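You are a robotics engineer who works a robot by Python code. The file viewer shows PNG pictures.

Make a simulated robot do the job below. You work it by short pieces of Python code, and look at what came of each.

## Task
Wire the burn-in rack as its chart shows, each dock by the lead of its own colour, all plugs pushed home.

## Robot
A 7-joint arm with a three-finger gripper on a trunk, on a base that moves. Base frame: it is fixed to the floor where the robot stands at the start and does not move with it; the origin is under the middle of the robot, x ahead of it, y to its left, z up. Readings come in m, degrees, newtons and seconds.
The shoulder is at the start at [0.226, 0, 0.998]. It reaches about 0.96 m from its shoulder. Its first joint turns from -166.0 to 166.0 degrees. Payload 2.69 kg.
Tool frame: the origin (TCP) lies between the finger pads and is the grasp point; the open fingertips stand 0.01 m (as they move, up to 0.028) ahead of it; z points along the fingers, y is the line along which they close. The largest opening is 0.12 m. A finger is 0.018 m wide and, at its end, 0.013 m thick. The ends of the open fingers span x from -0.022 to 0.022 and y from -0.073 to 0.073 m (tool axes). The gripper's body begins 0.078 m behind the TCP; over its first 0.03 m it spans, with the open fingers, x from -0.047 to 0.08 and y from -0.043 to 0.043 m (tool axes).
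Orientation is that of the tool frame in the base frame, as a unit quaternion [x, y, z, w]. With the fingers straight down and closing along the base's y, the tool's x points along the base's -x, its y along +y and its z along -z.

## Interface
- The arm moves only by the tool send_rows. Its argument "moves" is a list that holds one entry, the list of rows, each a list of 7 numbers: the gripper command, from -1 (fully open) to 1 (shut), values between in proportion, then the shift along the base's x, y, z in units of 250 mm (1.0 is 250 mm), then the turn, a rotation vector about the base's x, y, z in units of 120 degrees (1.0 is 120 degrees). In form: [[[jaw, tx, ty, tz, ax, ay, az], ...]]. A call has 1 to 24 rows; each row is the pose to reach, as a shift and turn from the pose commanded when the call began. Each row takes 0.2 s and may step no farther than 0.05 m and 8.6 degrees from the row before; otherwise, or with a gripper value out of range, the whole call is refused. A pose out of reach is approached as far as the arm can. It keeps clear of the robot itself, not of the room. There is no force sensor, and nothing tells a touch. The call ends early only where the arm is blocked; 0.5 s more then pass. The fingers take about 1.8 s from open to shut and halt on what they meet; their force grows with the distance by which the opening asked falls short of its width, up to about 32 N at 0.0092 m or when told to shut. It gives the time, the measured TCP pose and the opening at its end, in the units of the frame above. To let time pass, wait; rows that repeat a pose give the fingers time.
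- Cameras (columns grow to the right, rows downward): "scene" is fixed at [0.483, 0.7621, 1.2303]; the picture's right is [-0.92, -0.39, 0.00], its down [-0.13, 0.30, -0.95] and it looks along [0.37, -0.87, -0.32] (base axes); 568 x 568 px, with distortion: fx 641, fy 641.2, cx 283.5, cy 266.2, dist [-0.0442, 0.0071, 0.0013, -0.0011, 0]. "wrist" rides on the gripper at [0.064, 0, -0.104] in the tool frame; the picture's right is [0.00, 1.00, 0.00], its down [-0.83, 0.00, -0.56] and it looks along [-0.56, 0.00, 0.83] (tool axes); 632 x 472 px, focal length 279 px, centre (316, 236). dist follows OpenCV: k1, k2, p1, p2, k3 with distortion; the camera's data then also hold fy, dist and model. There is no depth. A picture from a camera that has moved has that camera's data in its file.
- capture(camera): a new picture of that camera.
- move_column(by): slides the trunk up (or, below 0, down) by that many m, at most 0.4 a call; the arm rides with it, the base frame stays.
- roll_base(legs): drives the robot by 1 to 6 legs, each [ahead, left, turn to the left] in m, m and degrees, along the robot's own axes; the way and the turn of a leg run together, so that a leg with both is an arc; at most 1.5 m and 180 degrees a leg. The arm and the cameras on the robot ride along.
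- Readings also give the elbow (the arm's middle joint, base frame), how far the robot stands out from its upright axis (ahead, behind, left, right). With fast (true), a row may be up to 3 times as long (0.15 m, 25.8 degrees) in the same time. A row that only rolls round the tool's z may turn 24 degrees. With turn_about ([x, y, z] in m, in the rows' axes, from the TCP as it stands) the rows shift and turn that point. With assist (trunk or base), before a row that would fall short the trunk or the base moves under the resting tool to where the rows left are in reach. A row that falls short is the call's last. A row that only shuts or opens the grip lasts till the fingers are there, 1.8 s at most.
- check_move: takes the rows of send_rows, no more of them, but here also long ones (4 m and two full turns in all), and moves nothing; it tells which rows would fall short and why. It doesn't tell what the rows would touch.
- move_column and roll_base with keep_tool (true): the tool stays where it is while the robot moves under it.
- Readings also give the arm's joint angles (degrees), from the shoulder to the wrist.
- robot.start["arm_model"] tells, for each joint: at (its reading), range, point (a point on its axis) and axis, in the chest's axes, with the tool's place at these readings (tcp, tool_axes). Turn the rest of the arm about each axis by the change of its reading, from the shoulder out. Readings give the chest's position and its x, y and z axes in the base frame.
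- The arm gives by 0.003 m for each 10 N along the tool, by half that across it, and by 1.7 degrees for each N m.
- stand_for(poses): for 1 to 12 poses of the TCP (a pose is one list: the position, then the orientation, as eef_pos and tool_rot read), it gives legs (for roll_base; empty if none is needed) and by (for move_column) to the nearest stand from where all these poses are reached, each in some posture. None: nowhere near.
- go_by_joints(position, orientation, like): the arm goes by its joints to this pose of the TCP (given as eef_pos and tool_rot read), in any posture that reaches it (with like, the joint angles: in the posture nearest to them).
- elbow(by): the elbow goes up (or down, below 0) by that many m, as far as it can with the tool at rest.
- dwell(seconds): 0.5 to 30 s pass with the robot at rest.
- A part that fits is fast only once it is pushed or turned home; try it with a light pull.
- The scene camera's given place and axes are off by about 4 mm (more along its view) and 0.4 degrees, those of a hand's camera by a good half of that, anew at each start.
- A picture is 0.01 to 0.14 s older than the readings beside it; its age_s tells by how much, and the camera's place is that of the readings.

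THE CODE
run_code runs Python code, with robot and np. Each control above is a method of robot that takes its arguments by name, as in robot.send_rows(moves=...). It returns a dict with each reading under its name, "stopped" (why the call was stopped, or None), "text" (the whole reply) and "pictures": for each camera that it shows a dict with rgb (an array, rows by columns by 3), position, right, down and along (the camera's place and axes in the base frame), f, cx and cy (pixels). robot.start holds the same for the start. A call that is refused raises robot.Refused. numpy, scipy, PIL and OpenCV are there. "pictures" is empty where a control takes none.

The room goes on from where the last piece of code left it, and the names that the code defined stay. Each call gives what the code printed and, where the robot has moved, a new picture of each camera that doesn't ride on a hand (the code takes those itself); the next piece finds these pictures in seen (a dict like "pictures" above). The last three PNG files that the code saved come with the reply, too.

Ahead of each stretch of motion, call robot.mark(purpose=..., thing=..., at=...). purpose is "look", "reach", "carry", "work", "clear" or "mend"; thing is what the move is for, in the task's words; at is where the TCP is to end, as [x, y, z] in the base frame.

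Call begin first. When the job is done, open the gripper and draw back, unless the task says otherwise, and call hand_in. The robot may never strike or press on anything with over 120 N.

Request:
begin()

```text
The code runs in /workdir/runs/start0.
time: 0.0
eef_pos: [0.4264, -0.2555, 1.1479]
tool_rot: [0.0, 1.0, 0.0, 0.0]
gripper_width: 0.12
joint angles: [-14.7, 121.9, 49.0, 102.9, 45.1, 115.2, 69.1]
elbow: [0.5171, 0.0476, 1.2087]
trunk travel left (down, up): [-0.575, 0.038]
robot x, y, heading: [0.0, 0.0009, 0.0]
stands out: [0.592, 0.306, 0.306, 0.336]
chest position: [0.1253, 0.0003, 0.997]
chest axes: [[1.0, 0.0, 0.0], [0.0, 1.0, 0.0], [0.0, 0.0, 1.0]]
at 0 s; pictures: scene
```

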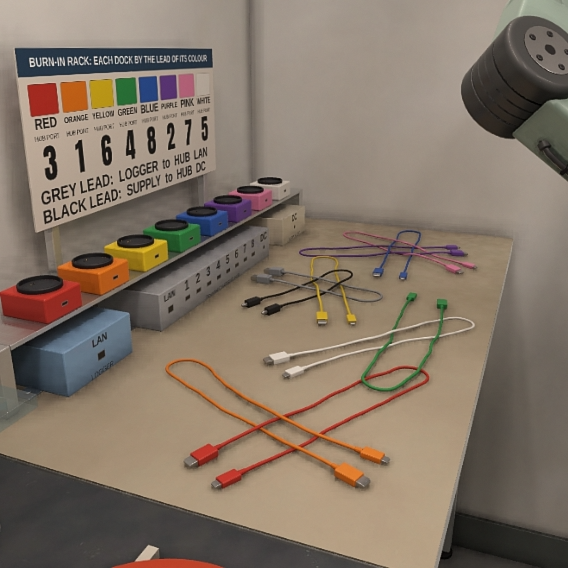

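```python
import json
from PIL import Image
for k,v in robot.start.items():
    if k not in('pictures',): print(k, v)
s=robot.capture(camera='scene'); w=robot.capture(camera='wrist')
print(w['text'])
for k,v in w['pictures']['wrist'].items():
    if k!='rgb': print(k,v)
for k,v in s['pictures']['scene'].items():
    if k!='rgb': print(k,v)
Image.fromarray(s['pictures']['scene']['rgb']).resize((1420,1420),Image.LANCZOS).save('s.png')
Image.fromarray(w['pictures']['wrist']['rgb']).resize((1264,944),Image.LANCZOS).save('w.png')
```

```text
stopped None
text time: 0.0
eef_pos: [0.4264, -0.2555, 1.1479]
tool_rot: [0.0, 1.0, 0.0, 0.0]
gripper_width: 0.12
joint angles: [-14.7, 121.9, 49.0, 102.9, 45.1, 115.2, 69.1]
elbow: [0.5171, 0.0476, 1.2087]
trunk travel left (down, up): [-0.575, 0.038]
robot x, y, heading: [0.0, 0.0009, 0.0]
stands out: [0.592, 0.306, 0.306, 0.336]
chest position: [0.1253, 0.0003, 0.997]
chest axes: [[1.0, 0.0, 0.0], [0.0, 1.0, 0.0], [0.0, 0.0, 1.0]]
time 0.0
eef_pos [0.4264, -0.2555, 1.1479]
tool_rot [0.0, 1.0, 0.0, 0.0]
gripper_width 0.12
joint angles [-14.7, 121.9, 49.0, 102.9, 45.1, 115.2, 69.1]
elbow [0.5171, 0.0476, 1.2087]
trunk travel left (down, up) [-0.575, 0.038]
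robot x, y, heading [0.0, 0.0009, 0.0]
stands out [0.592, 0.306, 0.306, 0.336]
chest position [0.1253, 0.0003, 0.997]
chest axes [[1.0, 0.0, 0.0], [0.0, 1.0, 0.0], [0.0, 0.0, 1.0]]
arm_model {'at': [-14.71, 121.86, 49.01, 102.89, 45.1, 115.16, 69.09], 'range': [[-164.0, 164.0], [-66.0, 124.0], [-147.0, 147.0], [2.0, 147.0], [-164.0, 164.0], [-115.0, 115.0], [-172.0, 172.0]], 'point': [[0.1, 0.0, 0.1], [0.1, 0.0, 0.0], [0.1887, 0.0233, 0.057], [0.3907, 0.0488, 0.2097], [0.3806, -0.0477, 0.2812], [0.3016, -0.2546, 0.3853], [0.3016, -0.2546, 0.3153]], 'axis': [[0.0, 0.0, -1.0], [0.2538, -0.9672, 0.0], [0.8215, 0.2156, 0.5278], [0.5519, -0.5333, -0.6411], [-0.3229, -0.8455, 0.4253], [0.9342, -0.3568, -0.0001], [-0.0001, -0.0001, -1.0]], 'slides': [False, False, False, False, False, False, False], 'tcp': [0.3016, -0.2547, 0.1499], 'tool_axes': [[-1.0, -0.0001, 0.0001], [-0.0001, 1.0, -0.0001], [-0.0001, -0.0001, -1.0]]}
taken
position [ 0.3634 -0.2539  1.2512]
right [-4.6e-03  1.0e+00  2.0e-04]
down [0.8321 0.0036 0.5547]
along [ 0.5547  0.0027 -0.8321]
f 279.3
cx 316.0
cy 236.0
age_s 0.048
position [0.483  0.7621 1.2303]
right [-0.9215 -0.3884  0.    ]
down [-0.1261  0.2991 -0.9459]
along [ 0.3674 -0.8716 -0.3246]
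f 641.0
cx 283.5
cy 266.2
fy 641.2
dist [-0.0442  0.0071  0.0013 -0.0011  0.    ]
model radial
age_s 0.105
at 0 s; pictures: s.png, w.png
```

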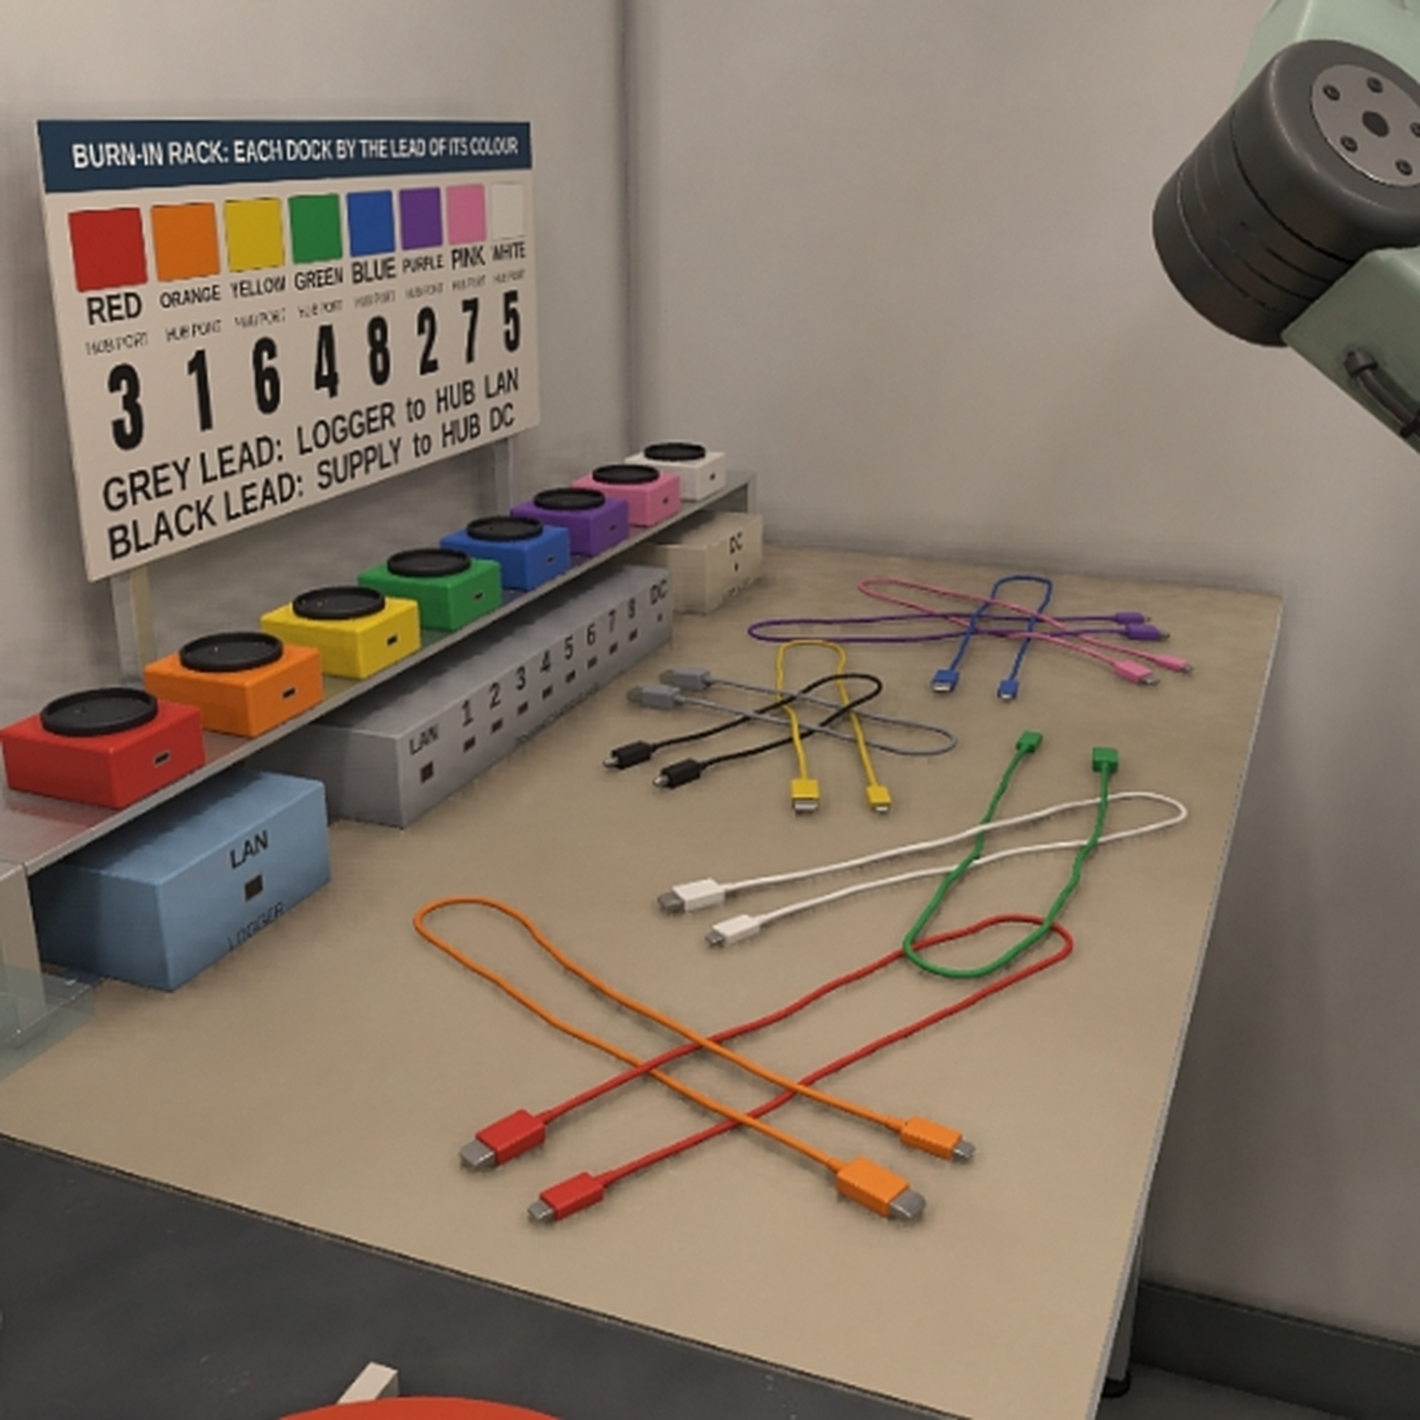

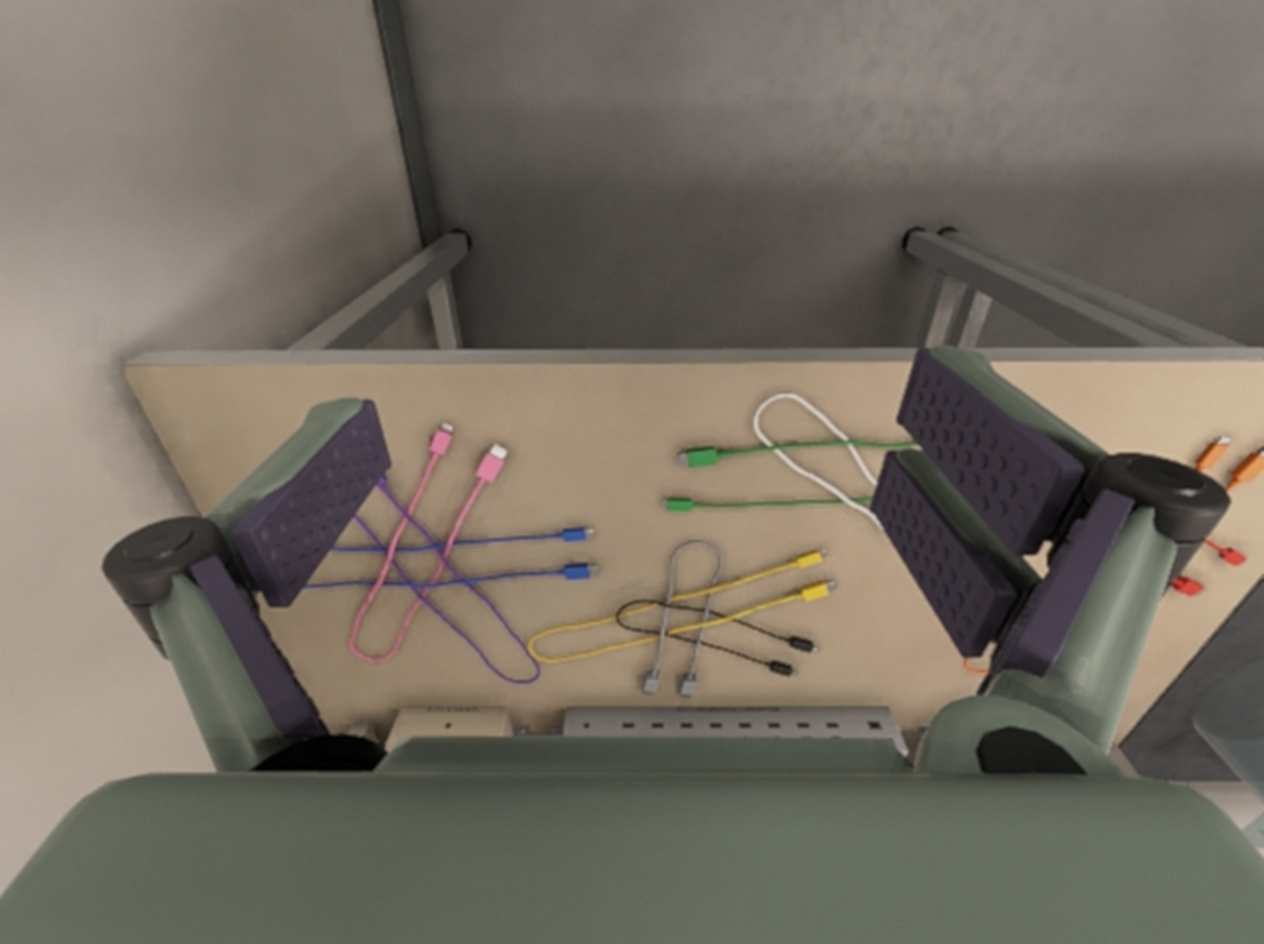

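```python
import cv2
from scipy.spatial.transform import Rotation as Rot
from PIL import ImageDraw
np.set_printoptions(precision=4,suppress=True,linewidth=160)
def camR(p):
    R=np.array([p['right'],p['down'],p['along']],float).T
    U,_,Vt=np.linalg.svd(R); return U@Vt
def Kd(p):
    K=np.array([[p['f'],0,p['cx']],[0,p.get('fy',p['f']),p['cy']],[0,0,1.]])
    return K,np.array(p.get('dist',[0,0,0,0,0]),float)
def ray(p,uv):
    K,d=Kd(p)
    n=cv2.undistortPoints(np.array(uv,float).reshape(-1,1,2),K,d).reshape(2)
    r=camR(p)@np.array([n[0],n[1],1.]); return np.array(p['position'],float), r/np.linalg.norm(r)
def proj(p,X):
    K,d=Kd(p); X=np.array(X,float).reshape(-1,3)
    Xc=(X-np.array(p['position']))@camR(p)
    uv,_=cv2.projectPoints(Xc,np.zeros(3),np.zeros(3),K,d); return uv.reshape(-1,2).squeeze()
def onplane(p,uv,val,ax=2):
    o,r=ray(p,uv); return o+r*(val-o[ax])/r[ax]
def tri(obs):
    A=np.zeros((3,3));b=np.zeros(3)
    rs=[ray(p,uv) for p,uv in obs]
    for o,r in rs:
        M=np.eye(3)-np.outer(r,r);A+=M;b+=M@o
    X=np.linalg.solve(A,b)
    return X,[round(float(np.linalg.norm((np.eye(3)-np.outer(r,r))@(X-o))),4) for o,r in rs]
S0=s['pictures']['scene'];W0=w['pictures']['wrist']
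def crop(p,box,sc=6,name='c.png',grid=10,marks=None):
    rgb=p['rgb'] if isinstance(p,dict) else p
    x0,y0,x1,y1=[int(v) for v in box]
    im=Image.fromarray(rgb).crop((x0,y0,x1,y1)).resize((int((x1-x0)*sc),int((y1-y0)*sc)),Image.BICUBIC)
    d=ImageDraw.Draw(im)
    if grid:
        for x in range((x0//grid+1)*grid,x1,grid):
            X=(x-x0+.5)*sc; d.line([X,0,X,8],fill=(255,255,0)); d.text((X+2,8),str(x),fill=(255,255,0))
        for y in range((y0//grid+1)*grid,y1,grid):
            Y=(y-y0+.5)*sc; d.line([0,Y,8,Y],fill=(255,255,0)); d.text((10,Y-5),str(y),fill=(255,255,0))
    if marks is not None:
        for m in np.array(marks).reshape(-1,2):
            X=(m[0]-x0+.5)*sc;Y=(m[1]-y0+.5)*sc
            d.line([X-5,Y,X+5,Y],fill=(0,255,255));d.line([X,Y-5,X,Y+5],fill=(0,255,255))
    if name: im.save(name)
    return im
pts={'blueA':((945,681),(577,571)),'blueC':((1008,689),(573,535)),'greenA':((1104,758),(702,457)),'greenC':((1029,742),(680,505)),
'yelA':((804,792),(816,592)),'yelC':((877,796),(809,559)),'pinkA':((1131,671),(490,467)),'pinkC':((1170,662),(440,441)),
'blk1':((632,754),(781,667)),'blk2':((680,772),(801,644)),'orC':((932,1138),(1212,456)),'redC':((573,1195),(1231,555)),
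'LAN':((427,771),(875,725)),'p1':((469,744),(833,725)),'p8':((633,635),(628,725)),'DC':((660,617),(586,725)),'sup':((736,567),(448,725))}
for k,(a,b) in pts.items():
    print(k,*tri([(S0,(np.array(a)+.5)/2.5-.5),(W0,(np.array(b)+.5)/2-.5)]))
crop(S0,(0,170,330,410),4.5,'c1.png',20)
crop(W0,(170,330,470,380),5,'c2.png',20)
```

```text
blueA [ 0.7497 -0.3068  0.8461] [0.0007, 0.0007]
blueC [ 0.7039 -0.3082  0.8458] [0.0006, 0.0006]
greenA [ 0.6159 -0.1936  0.8491] [0.0004, 0.0004]
greenC [ 0.6675 -0.2094  0.8469] [0.0005, 0.0005]
yelA [ 0.7724 -0.0678  0.851 ] [0.0009, 0.0009]
yelC [ 0.7309 -0.0819  0.8491] [0.0001, 0.0001]
pinkA [ 0.6275 -0.3756  0.8476] [0.0002, 0.0002]
pinkC [ 0.604  -0.4151  0.8449] [0.0008, 0.0008]
blk1 [ 0.893  -0.0844  0.8496] [0.0002, 0.0002]
blk2 [ 0.8531 -0.0688  0.85  ] [0.0004, 0.0004]
orC [0.6102 0.2361 0.8513] [0.0007, 0.0007]
redC [0.7238 0.3214 0.85  ] [0.0003, 0.0003]
LAN [0.9693 0.0324 0.8711] [0.0008, 0.0008]
p1 [ 0.9704 -0.0163  0.8702] [0.0011, 0.0011]
p8 [ 0.9743 -0.2563  0.8683] [0.0012, 0.0012]
DC [ 0.9749 -0.3057  0.8681] [0.0012, 0.0012]
sup [ 0.9779 -0.4689  0.8663] [0.0014, 0.0014]
at 0 s; pictures: c1.png, c2.png
```

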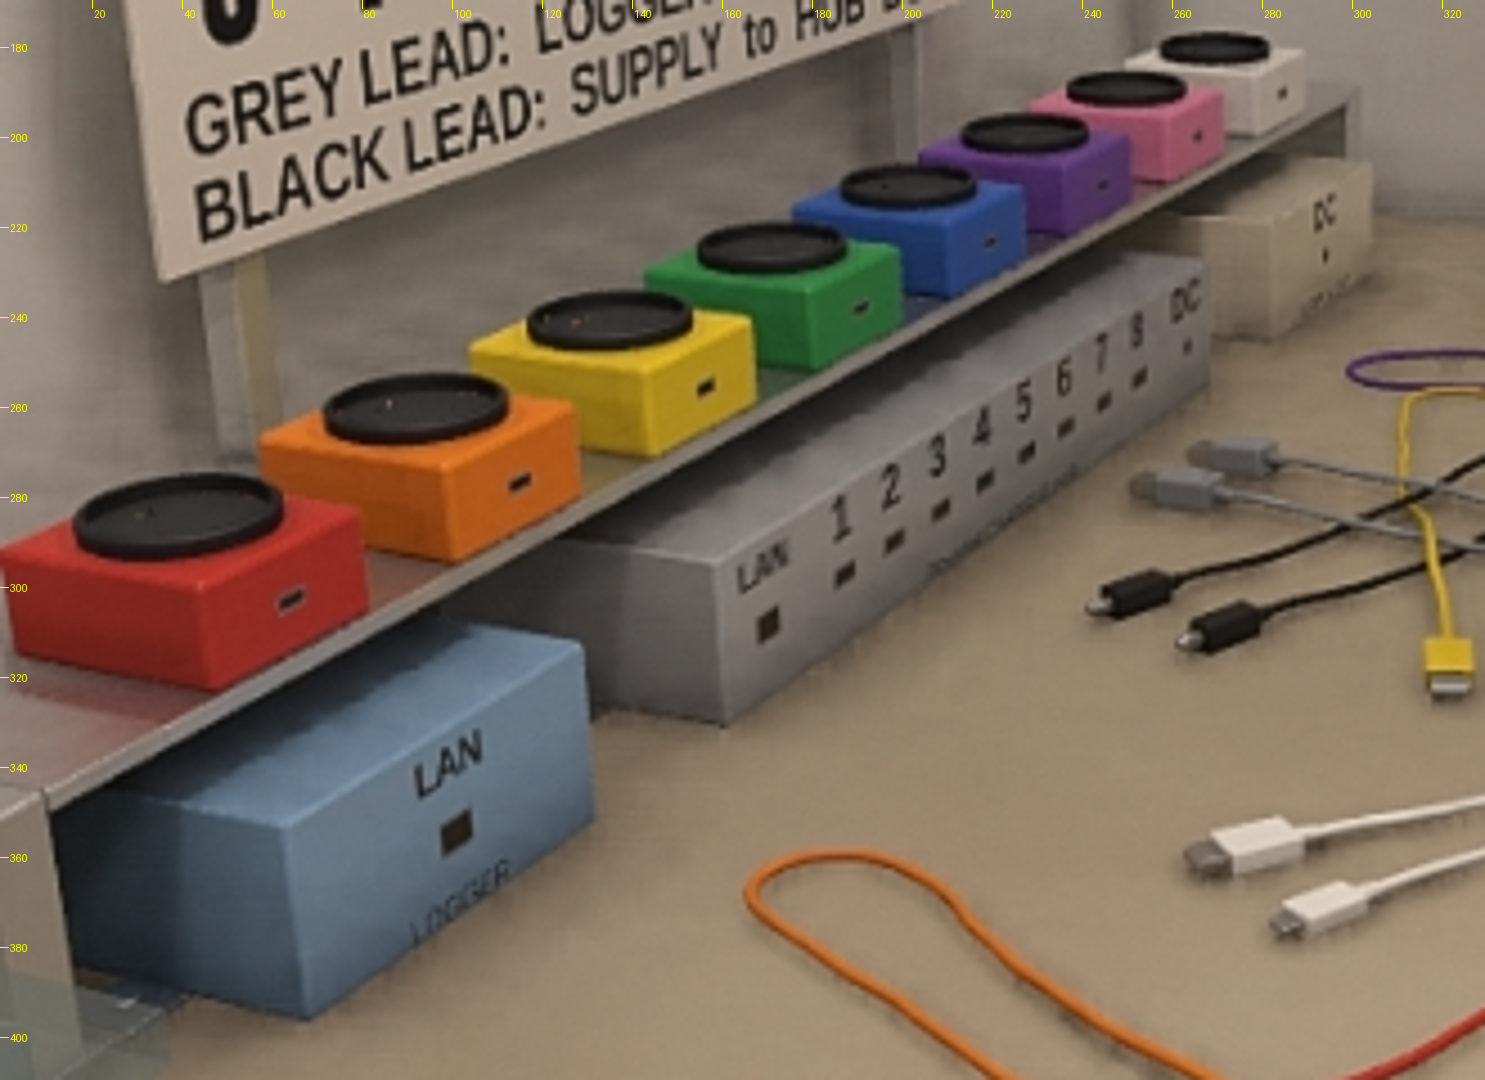

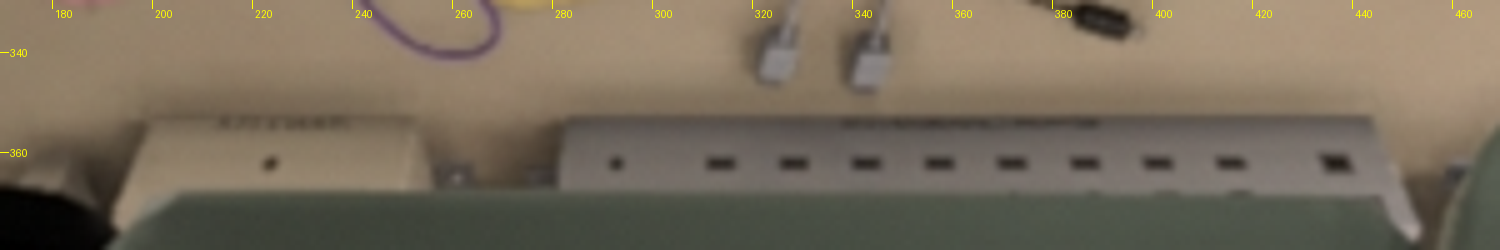

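```python
def ortho(p,xr,yr,z,res=0.001,name=None,grid=0.05,marks=None):
    xs=np.arange(xr[1],xr[0],-res); ys=np.arange(yr[1],yr[0],-res)
    X,Y=np.meshgrid(xs,ys,indexing='ij')
    P=np.stack([X,Y,np.full_like(X,z)],-1).reshape(-1,3)
    Xc=(P-np.array(p['position']))@camR(p)
    K,d=Kd(p); xn=Xc[:,0]/Xc[:,2]; yn=Xc[:,1]/Xc[:,2]; r2=xn**2+yn**2
    rad=1+d[0]*r2+d[1]*r2**2
    xd=xn*rad+2*d[2]*xn*yn+d[3]*(r2+2*xn**2); yd=yn*rad+d[2]*(r2+2*yn**2)+2*d[3]*xn*yn
    u=K[0,0]*xd+K[0,2]; v=K[1,1]*yd+K[1,2]; u[Xc[:,2]<=0]=-9
    out=cv2.remap(p['rgb'],u.reshape(X.shape).astype('f4'),v.reshape(X.shape).astype('f4'),cv2.INTER_CUBIC)
    im=Image.fromarray(out); dr=ImageDraw.Draw(im)
    if grid:
        for x in np.arange(np.ceil(xr[0]/grid)*grid,xr[1],grid):
            r=(xr[1]-x)/res; dr.line([0,r,10,r],fill=(255,255,0)); dr.text((12,r-5),'%.3f'%x,fill=(255,255,0))
            for y in np.arange(np.ceil(yr[0]/grid)*grid,yr[1],grid):
                c=(yr[1]-y)/res; dr.line([c-2,r,c+2,r],fill=(0,0,0)); dr.line([c,r-2,c,r+2],fill=(0,0,0))
        for y in np.arange(np.ceil(yr[0]/grid)*grid,yr[1],grid):
            c=(yr[1]-y)/res; dr.line([c,0,c,10],fill=(255,255,0)); dr.text((c+2,10),'%.3f'%y,fill=(255,255,0))
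    if marks is not None:
        for m in marks:
            r=(xr[1]-m[0])/res;c=(yr[1]-m[1])/res
            dr.line([c-5,r,c+5,r],fill=(0,255,255));dr.line([c,r-5,c,r+5],fill=(0,255,255))
    if name: im.save(name)
    return im
ortho(S0,(0.48,1.12),(-0.7,0.48),0.848,0.0008,'o1.png')
ortho(W0,(0.48,1.12),(-0.7,0.48),0.848,0.0008,'o2.png')
crop(S0,(170,425,400,500),6.5,'c1.png',10)
```

```text
at 0 s; pictures: o1.png, o2.png, c1.png
```

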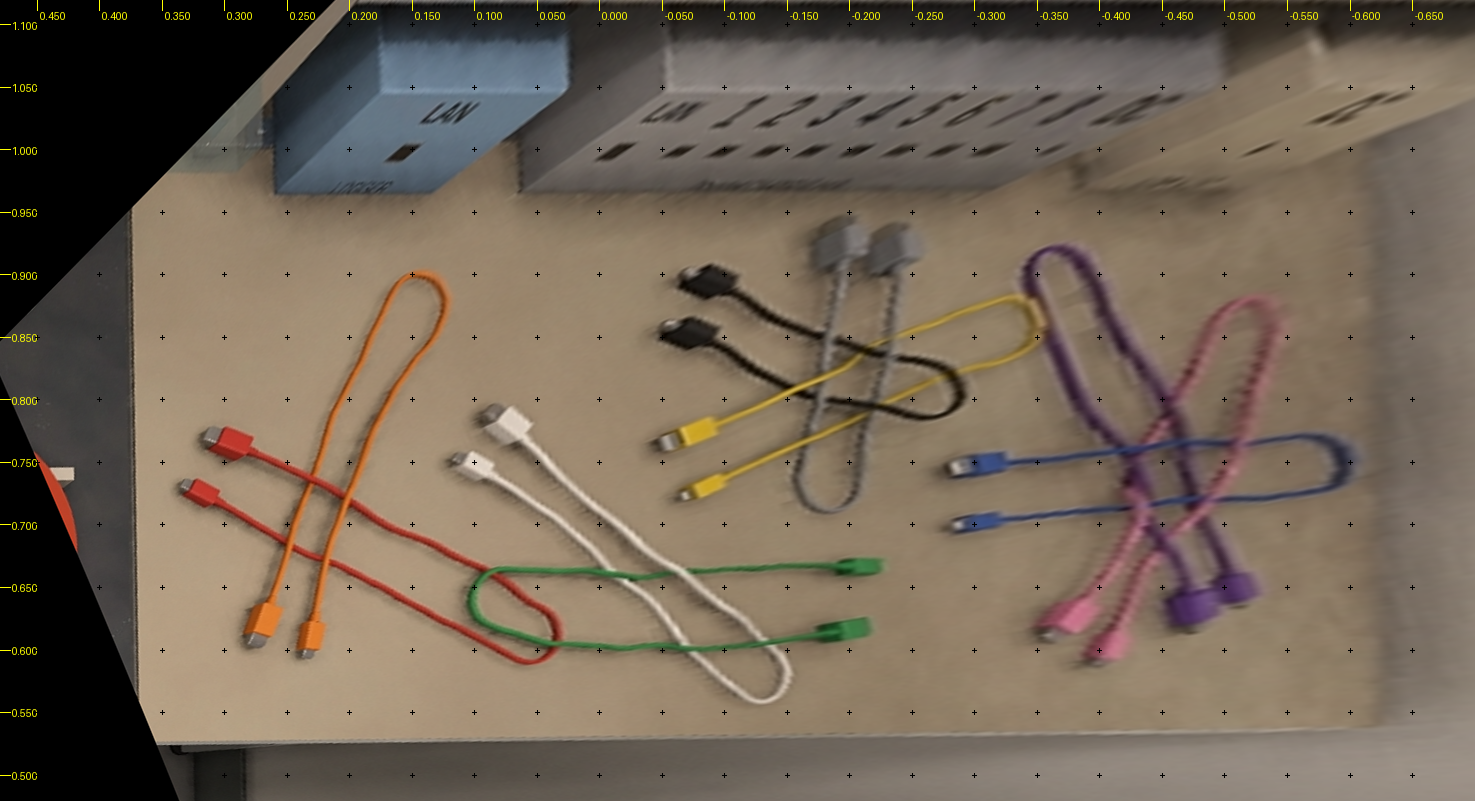

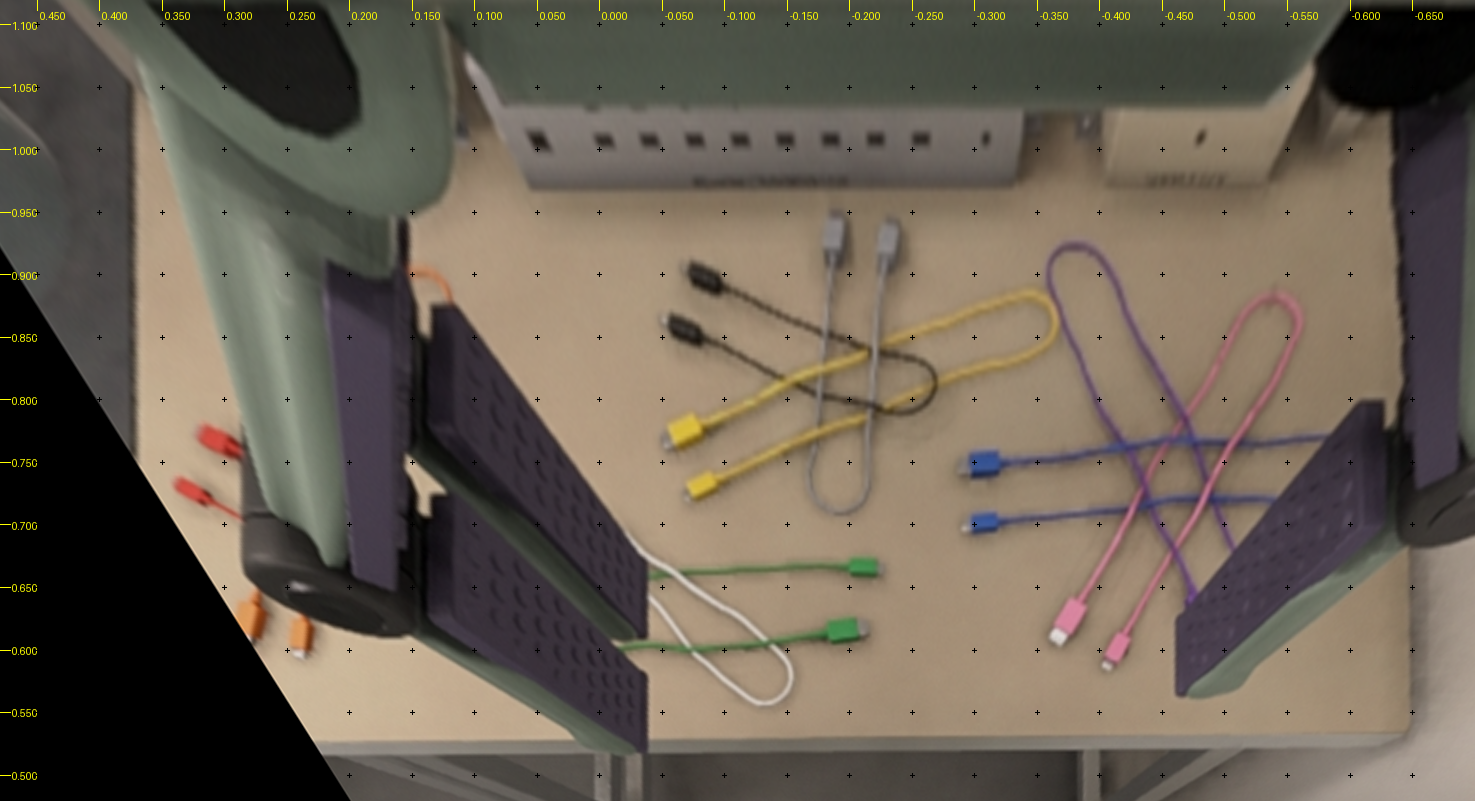

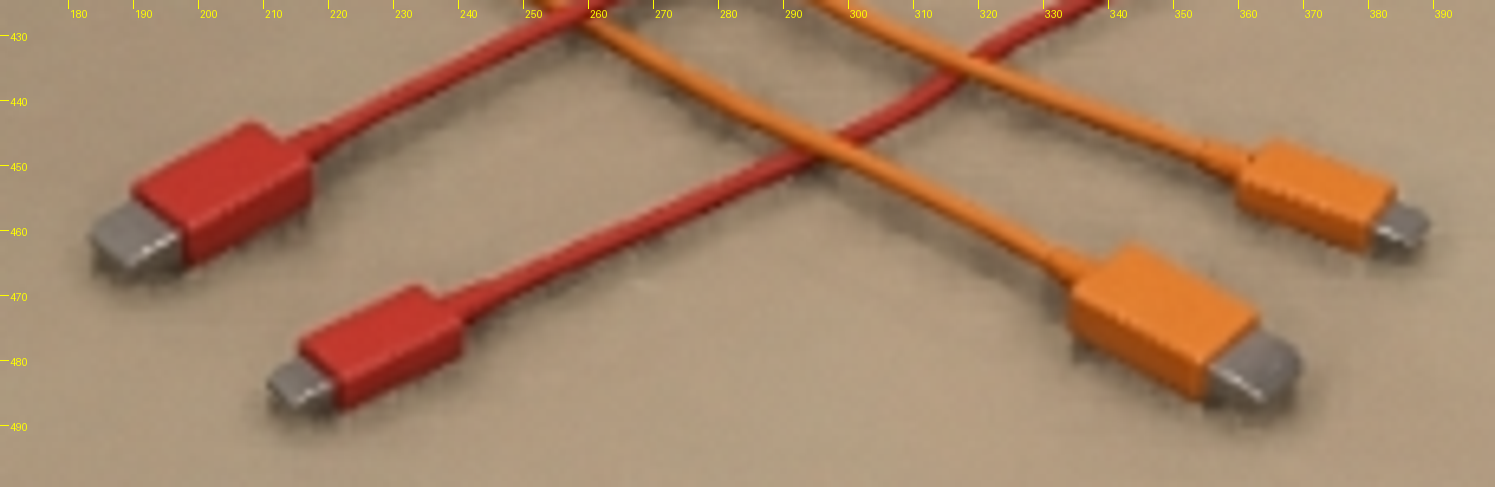

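```python
import time
AM=robot.start['arm_model']
def Rtool(yaw,pitch=0,roll=0):
    # yaw: heading of the plug direction (-tool x); pitch>0 leans fingers forward
    return Rot.from_euler('z',yaw,degrees=True)*Rot.from_euler('y',-pitch,degrees=True)*Rot.from_euler('x',roll,degrees=True)*Rot.from_quat([0,1,0,0])
def fk(q):
    T=np.eye(4); pts=[]
    for i in range(7):
        a=np.array(AM['axis'][i]);a/=np.linalg.norm(a);p=np.array(AM['point'][i])
        pts.append(T[:3,:3]@p+T[:3,3])
        R=Rot.from_rotvec(a*np.radians(q[i]-AM['at'][i])).as_matrix()
        M=np.eye(4);M[:3,:3]=R;M[:3,3]=p-R@p; T=T@M
    return T[:3,:3]@np.array(AM['tcp'])+T[:3,3], T[:3,:3]@np.array(AM['tool_axes']).T, pts
for uv in [(64.3,302.5),(115,276.7),(156.3,255.5),(190.7,237.7),(219.5,223),(244.5,210.5),(265.5,199.5),(284.5,190)]:
    print(onplane(S0,uv,1.01,0))
print('logger',onplane(S0,(101,355),0.967,0))
poses=[list(p)+list(Rtool(y).as_quat()) for p,y in [((0.985,0.25,0.97),0),((0.985,-0.5,0.97),0),((0.95,0.2,0.895),0),((0.95,-0.47,0.895),0),((0.62,0.27,0.875),168),((0.62,-0.19,0.875),-88),((0.61,-0.41,0.875),150)]]
r=robot.stand_for(poses=poses);print(r['text'])
```

```text
[1.01   0.2003 0.9357]
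[1.01   0.0996 0.9356]
[ 1.01   -0.0004  0.9358]
[ 1.01   -0.1001  0.9364]
[ 1.01   -0.1985  0.9366]
[ 1.01   -0.2981  0.9363]
[ 1.01   -0.3944  0.9371]
[ 1.01   -0.4938  0.9369]
logger [0.967  0.1943 0.8704]
legs: None
by: None
at 0 s; pictures: scene
```

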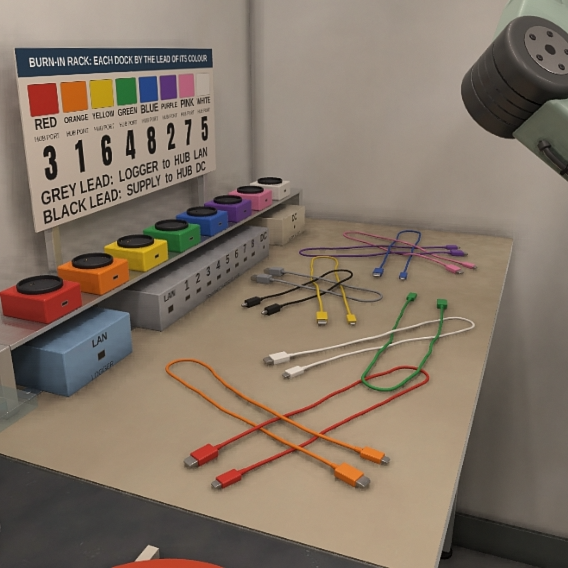

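```python
def P7(p,y,pitch=0): return list(map(float,p))+list(map(float,Rtool(y,pitch).as_quat()))
sets={'docks':[((0.99,0.2,0.96),0),((0.99,-0.5,0.96),0)],
'hub':[((0.95,0.2,0.895),0),((0.95,-0.47,0.895),0)],
'hub2':[((0.95,0.2,0.93),0),((0.95,-0.3,0.93),0)],
'hub+pl':[((0.95,0.2,0.895),0),((0.95,-0.47,0.895),0),((0.62,0.27,0.875),168),((0.62,-0.19,0.875),-88),((0.61,-0.41,0.875),150)],
'd1':[((0.99,0.2,0.96),0),((0.99,-0.1,0.96),0)],
'd2':[((0.99,-0.2,0.96),0),((0.99,-0.5,0.96),0)],
'one':[((0.99,0,0.96),0)],
}
for k,v in sets.items():
    r=robot.stand_for(poses=[P7(*a) for a in v]);print(k,r['text'].replace('\n',' '))
q=robot.start['joint angles']; p,R,pts=fk(q); print(p,R); print(np.array(pts))
A=np.array(AM['axis']);Pp=np.array(AM['point'])
for i in range(6):
    n=np.cross(A[i],A[i+1]); print(i, np.dot(Pp[i+1]-Pp[i],n)/np.linalg.norm(n), np.dot(A[i],A[i+1]))
print(np.linalg.norm(Pp[3]-Pp[1]),np.linalg.norm(Pp[5]-Pp[3]))
```

```text
docks legs: [[0.375, -0.15, 0.0]] by: 0.0
hub legs: [[0.3, -0.15, 0.0]] by: 0.0
hub2 legs: [[0.3, 0.0, 0.0]] by: 0.0
hub+pl legs: [[0.3, 0.0, 0.0]] by: -0.1
d1 legs: [[0.3, 0.0, 0.0]] by: 0.0
d2 legs: [[0.3, -0.225, 0.0]] by: 0.0
one legs: [[0.225, 0.0, 0.0]] by: 0.0
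[ 0.3015 -0.2546  0.15  ] [[-1.      0.0005  0.001 ]
 [ 0.0005  1.      0.0007]
 [-0.001   0.0007 -1.    ]]
[[ 0.1     0.      0.1   ]
 [ 0.1     0.      0.    ]
 [ 0.1887  0.0233  0.0571]
 [ 0.3906  0.0487  0.2099]
 [ 0.3804 -0.0478  0.2814]
 [ 0.3012 -0.2547  0.3854]
 [ 0.3013 -0.2546  0.3154]]
0 0.0 0.0
1 7.157040467862926e-06 -3.1619999999967554e-05
2 -0.035274413289001195 3.378999999992463e-05
3 -0.035236458201570675 3.681000000003702e-05
4 2.595420184692409e-05 -2.1310000000005185e-05
5 9.036837753100858e-06 4.226e-05
0.36174855908489806 0.3616983964576011
at 0 s; pictures: scene
```

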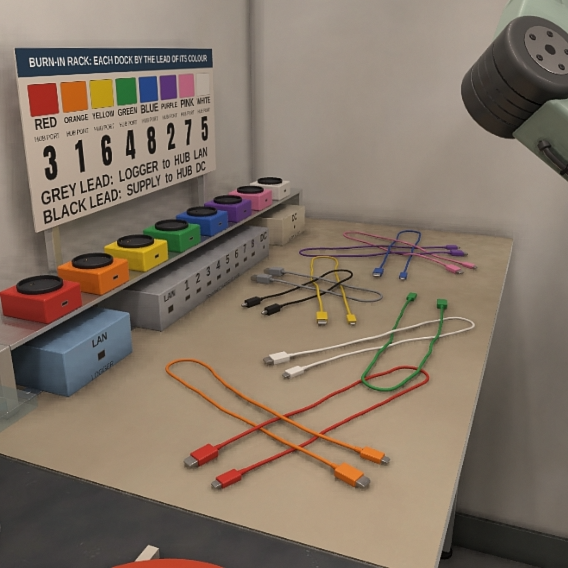

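```python
LOG=[]
def cap(tag=''):
    r=robot.capture(camera='wrist'); p=r['pictures']['wrist']
    p=dict(p); p['tag']=tag; p['st']=dict(ST); p['idx']=len(LOG); LOG.append(p); return p
def capS():
    return robot.capture(camera='scene')['pictures']['scene']
ST={k:v for k,v in robot.start.items() if k not in('pictures','text','arm_model')}
W0=dict(W0);W0['st']=dict(ST);W0['tag']='start';W0['idx']=0;LOG.append(W0)
def upd(r):
    global ST
    ST={k:v for k,v in r.items() if k not in('pictures','text')}
    return r
robot.mark(purpose='reach',thing='grey lead',at=[0.91,-0.19,0.875])
r=upd(robot.roll_base(legs=[[0.25,-0.11,0]]));print(r['text'])
W1=cap('after roll')
print({k:v for k,v in W1.items() if k not in('rgb','st')})
def show(p,name='w.png',sc=2.2,box=(0,0,632,400),marks=None): crop(p,box,sc,name,50,marks)
show(W1)
```

```text
time: 2.2
eef_pos: [0.6745, -0.3643, 1.1478]
tool_rot: [0.001, 1.0, 0.0, 0.0]
gripper_width: 0.12
joint angles: [-14.7, 121.9, 49.0, 102.9, 45.1, 115.2, 69.1]
elbow: [0.7627, -0.0609, 1.2084]
trunk travel left (down, up): [-0.575, 0.038]
robot x, y, heading: [0.2463, -0.1091, -0.1]
stands out: [0.593, 0.306, 0.306, 0.336]
chest position: [0.3727, -0.1094, 0.9977]
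chest axes: [[1.0, -0.0018, -0.0002], [0.0018, 1.0, 0.0], [0.0002, 0.0, 1.0]]
{'position': array([ 0.61  , -0.3657,  1.2504]), 'right': array([-0.003 ,  1.    ,  0.0001]), 'down': array([0.8318, 0.0024, 0.5551]), 'along': array([ 0.5551,  0.0017, -0.8318]), 'f': 279.3, 'cx': 316.0, 'cy': 236.0, 'age_s': 0.021, 'tag': 'after roll', 'idx': 1}
at 2 s; pictures: scene, w.png
```

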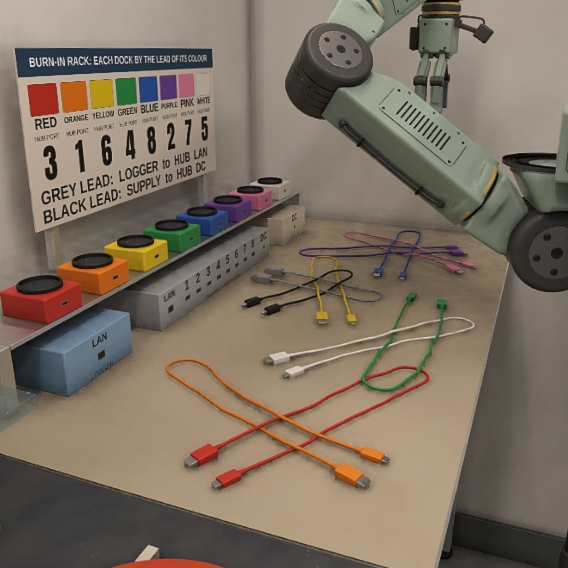

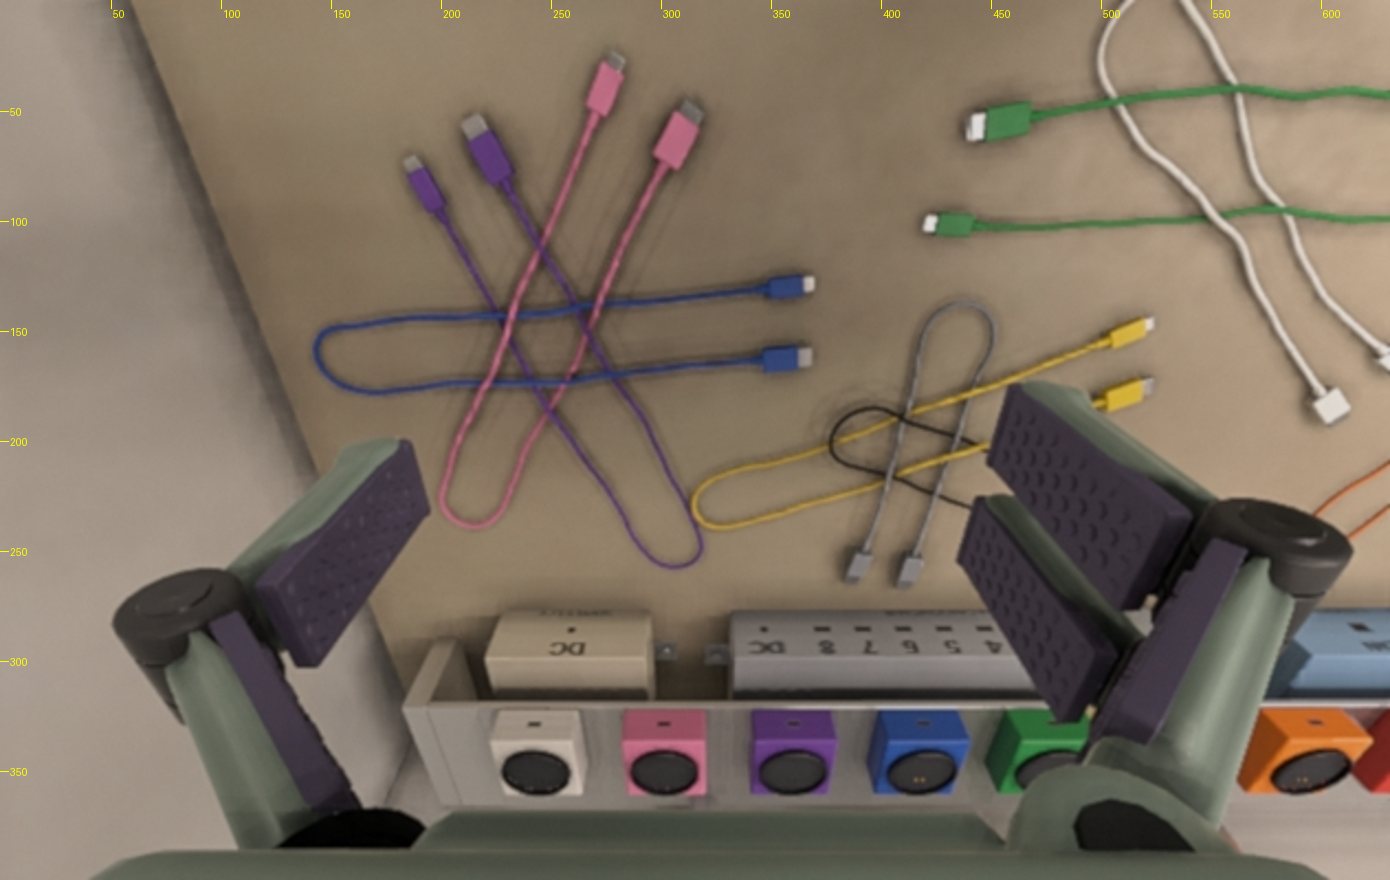

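```python
CMD={'p':np.array([0.6744,-0.3648,1.1473]),'R':Rtool(-0.05),'g':-1.0}
W0['cp']=np.array([0.4268,-0.2547,1.1473]);W0['cR']=Rtool(0)
W1['cp']=CMD['p'].copy();W1['cR']=CMD['R']
RES=[]
def g_of(w): return float(np.clip(1-w/0.06,-1,1))
def ypr(R):
    e=(R*Rot.from_quat([0,1,0,0]).inv()).as_euler('ZYX',degrees=True); return np.array([e[0],-e[1],e[2]])
CMD['ypr']=np.array([-0.05,0,0])
def cap(tag=''):
    r=robot.capture(camera='wrist'); p=dict(r['pictures']['wrist'])
    p['tag']=tag; p['st']=dict(ST); p['idx']=len(LOG); p['cp']=CMD['p'].copy(); p['cR']=CMD['R']; p['ypr']=CMD['ypr'].copy(); LOG.append(p); return p
def plan(wps,v=0.035,w=7.5,g=None,smooth=True,gspan=None):
    """wps: list of (pos, yaw or (yaw,pitch,roll)); yaw is unwrapped. Returns absolute rows"""
    P=[np.r_[CMD['p'],CMD['ypr']]]
    for p,y in wps:
        y=np.array([y,0,0],float) if np.isscalar(y) else np.array(y,float)
        P.append(np.r_[p,y])
    P=np.array(P)
    d=np.maximum(np.linalg.norm(np.diff(P[:,:3],axis=0),axis=1)/v,np.linalg.norm(np.diff(P[:,3:],axis=0),axis=1)/w)
    out=[]
    for i in range(len(d)):
        n=max(1,int(np.ceil(d[i]-1e-6)))
        for k in range(1,n+1): out.append(P[i]+(P[i+1]-P[i])*k/n)
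    out=np.array(out)
    gs=np.full(len(out),CMD['g'] if g is None else g)
    return out,gs
def rows_of(out,gs):
    rows=[]
    for o,g in zip(out,gs):
        R=Rtool(*o[3:]); rv=(R*CMD['R'].inv()).as_rotvec(degrees=True)
        rows.append([float(g)]+list(map(float,(o[:3]-CMD['p'])/0.25))+list(map(float,rv/120)))
    return rows
def send(out,gs,quiet=False):
    i=0
    while i<len(out):
        n=min(24,len(out)-i)
        while n>1 and abs(out[i+n-1][3]-CMD['ypr'][0])>119: n-=1
        r=upd(robot.send_rows(moves=[rows_of(out[i:i+n],gs[i:i+n])]))
        o=out[i+n-1]; CMD['p']=o[:3].copy();CMD['ypr']=o[3:].copy();CMD['R']=Rtool(*o[3:]);CMD['g']=float(gs[i+n-1])
        if r['stopped']:
            print('STOPPED',r['text']); CMD['p']=np.array(r['eef_pos']); return r
        i+=n
    dp=np.array(r['eef_pos'])-CMD['p']; dr=(Rot.from_quat(r['tool_rot'])*CMD['R'].inv()).as_rotvec(degrees=True)
    RES.append((CMD['p'].copy(),CMD['ypr'].copy(),dp,dr,dict(ST)))
    if not quiet: print('t=%.1f'%r['time'],'cmd',CMD['p'],CMD['ypr'].round(1),'dp mm',(dp*1000).round(1),'dr',dr.round(2),'w',r['gripper_width'],'q',r['joint angles'])
    return r
def go(wps,v=0.035,w=7.5,g=None,quiet=False):
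    return send(*plan(wps,v,w,g),quiet=quiet)
def chk(wps,v=0.035,w=7.5):
    out,gs=plan(wps,v,w); idx=np.unique(np.linspace(0,len(out)-1,min(24,len(out))).round().astype(int))
    r=robot.check_move(moves=[rows_of(out[idx],gs[idx])]); print(r['text']); return r
wps=[((0.86,-0.2,1.01),-2),((0.885,-0.188,0.975),-3)]
chk(wps)
```

```text
every row is in reach
at 2 s; pictures: scene
```

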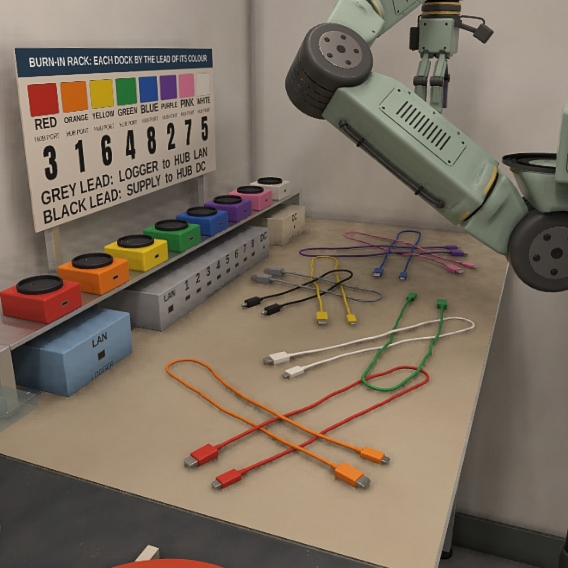

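```python
robot.mark(purpose='reach',thing='grey lead',at=[0.92,-0.188,0.875])
go([((0.79,-0.23,1.05),-2)],g=g_of(0.08))
W2=cap('way1'); show(W2,'w1.png')
go([((0.885,-0.188,0.96),-3)],g=g_of(0.032))
W3=cap('hover grey'); show(W3,'w2.png')
```

```text
t=4.0 cmd [ 0.79 -0.23  1.05] [-2.  0.  0.] dp mm [-1.5  1.2  0.9] dr [ 0.11 -0.12  0.17] w 0.0797 q [-44.9, 111.7, 54.9, 115.5, 53.6, 108.8, 98.0]
t=5.3 cmd [ 0.885 -0.188  0.96 ] [-3.  0.  0.] dp mm [-1.7  2.5  1.2] dr [0.12 0.11 0.02] w 0.0326 q [-48.4, 105.2, 69.3, 111.7, 67.7, 102.8, 114.3]
at 5 s; pictures: scene, w1.png, w2.png
```

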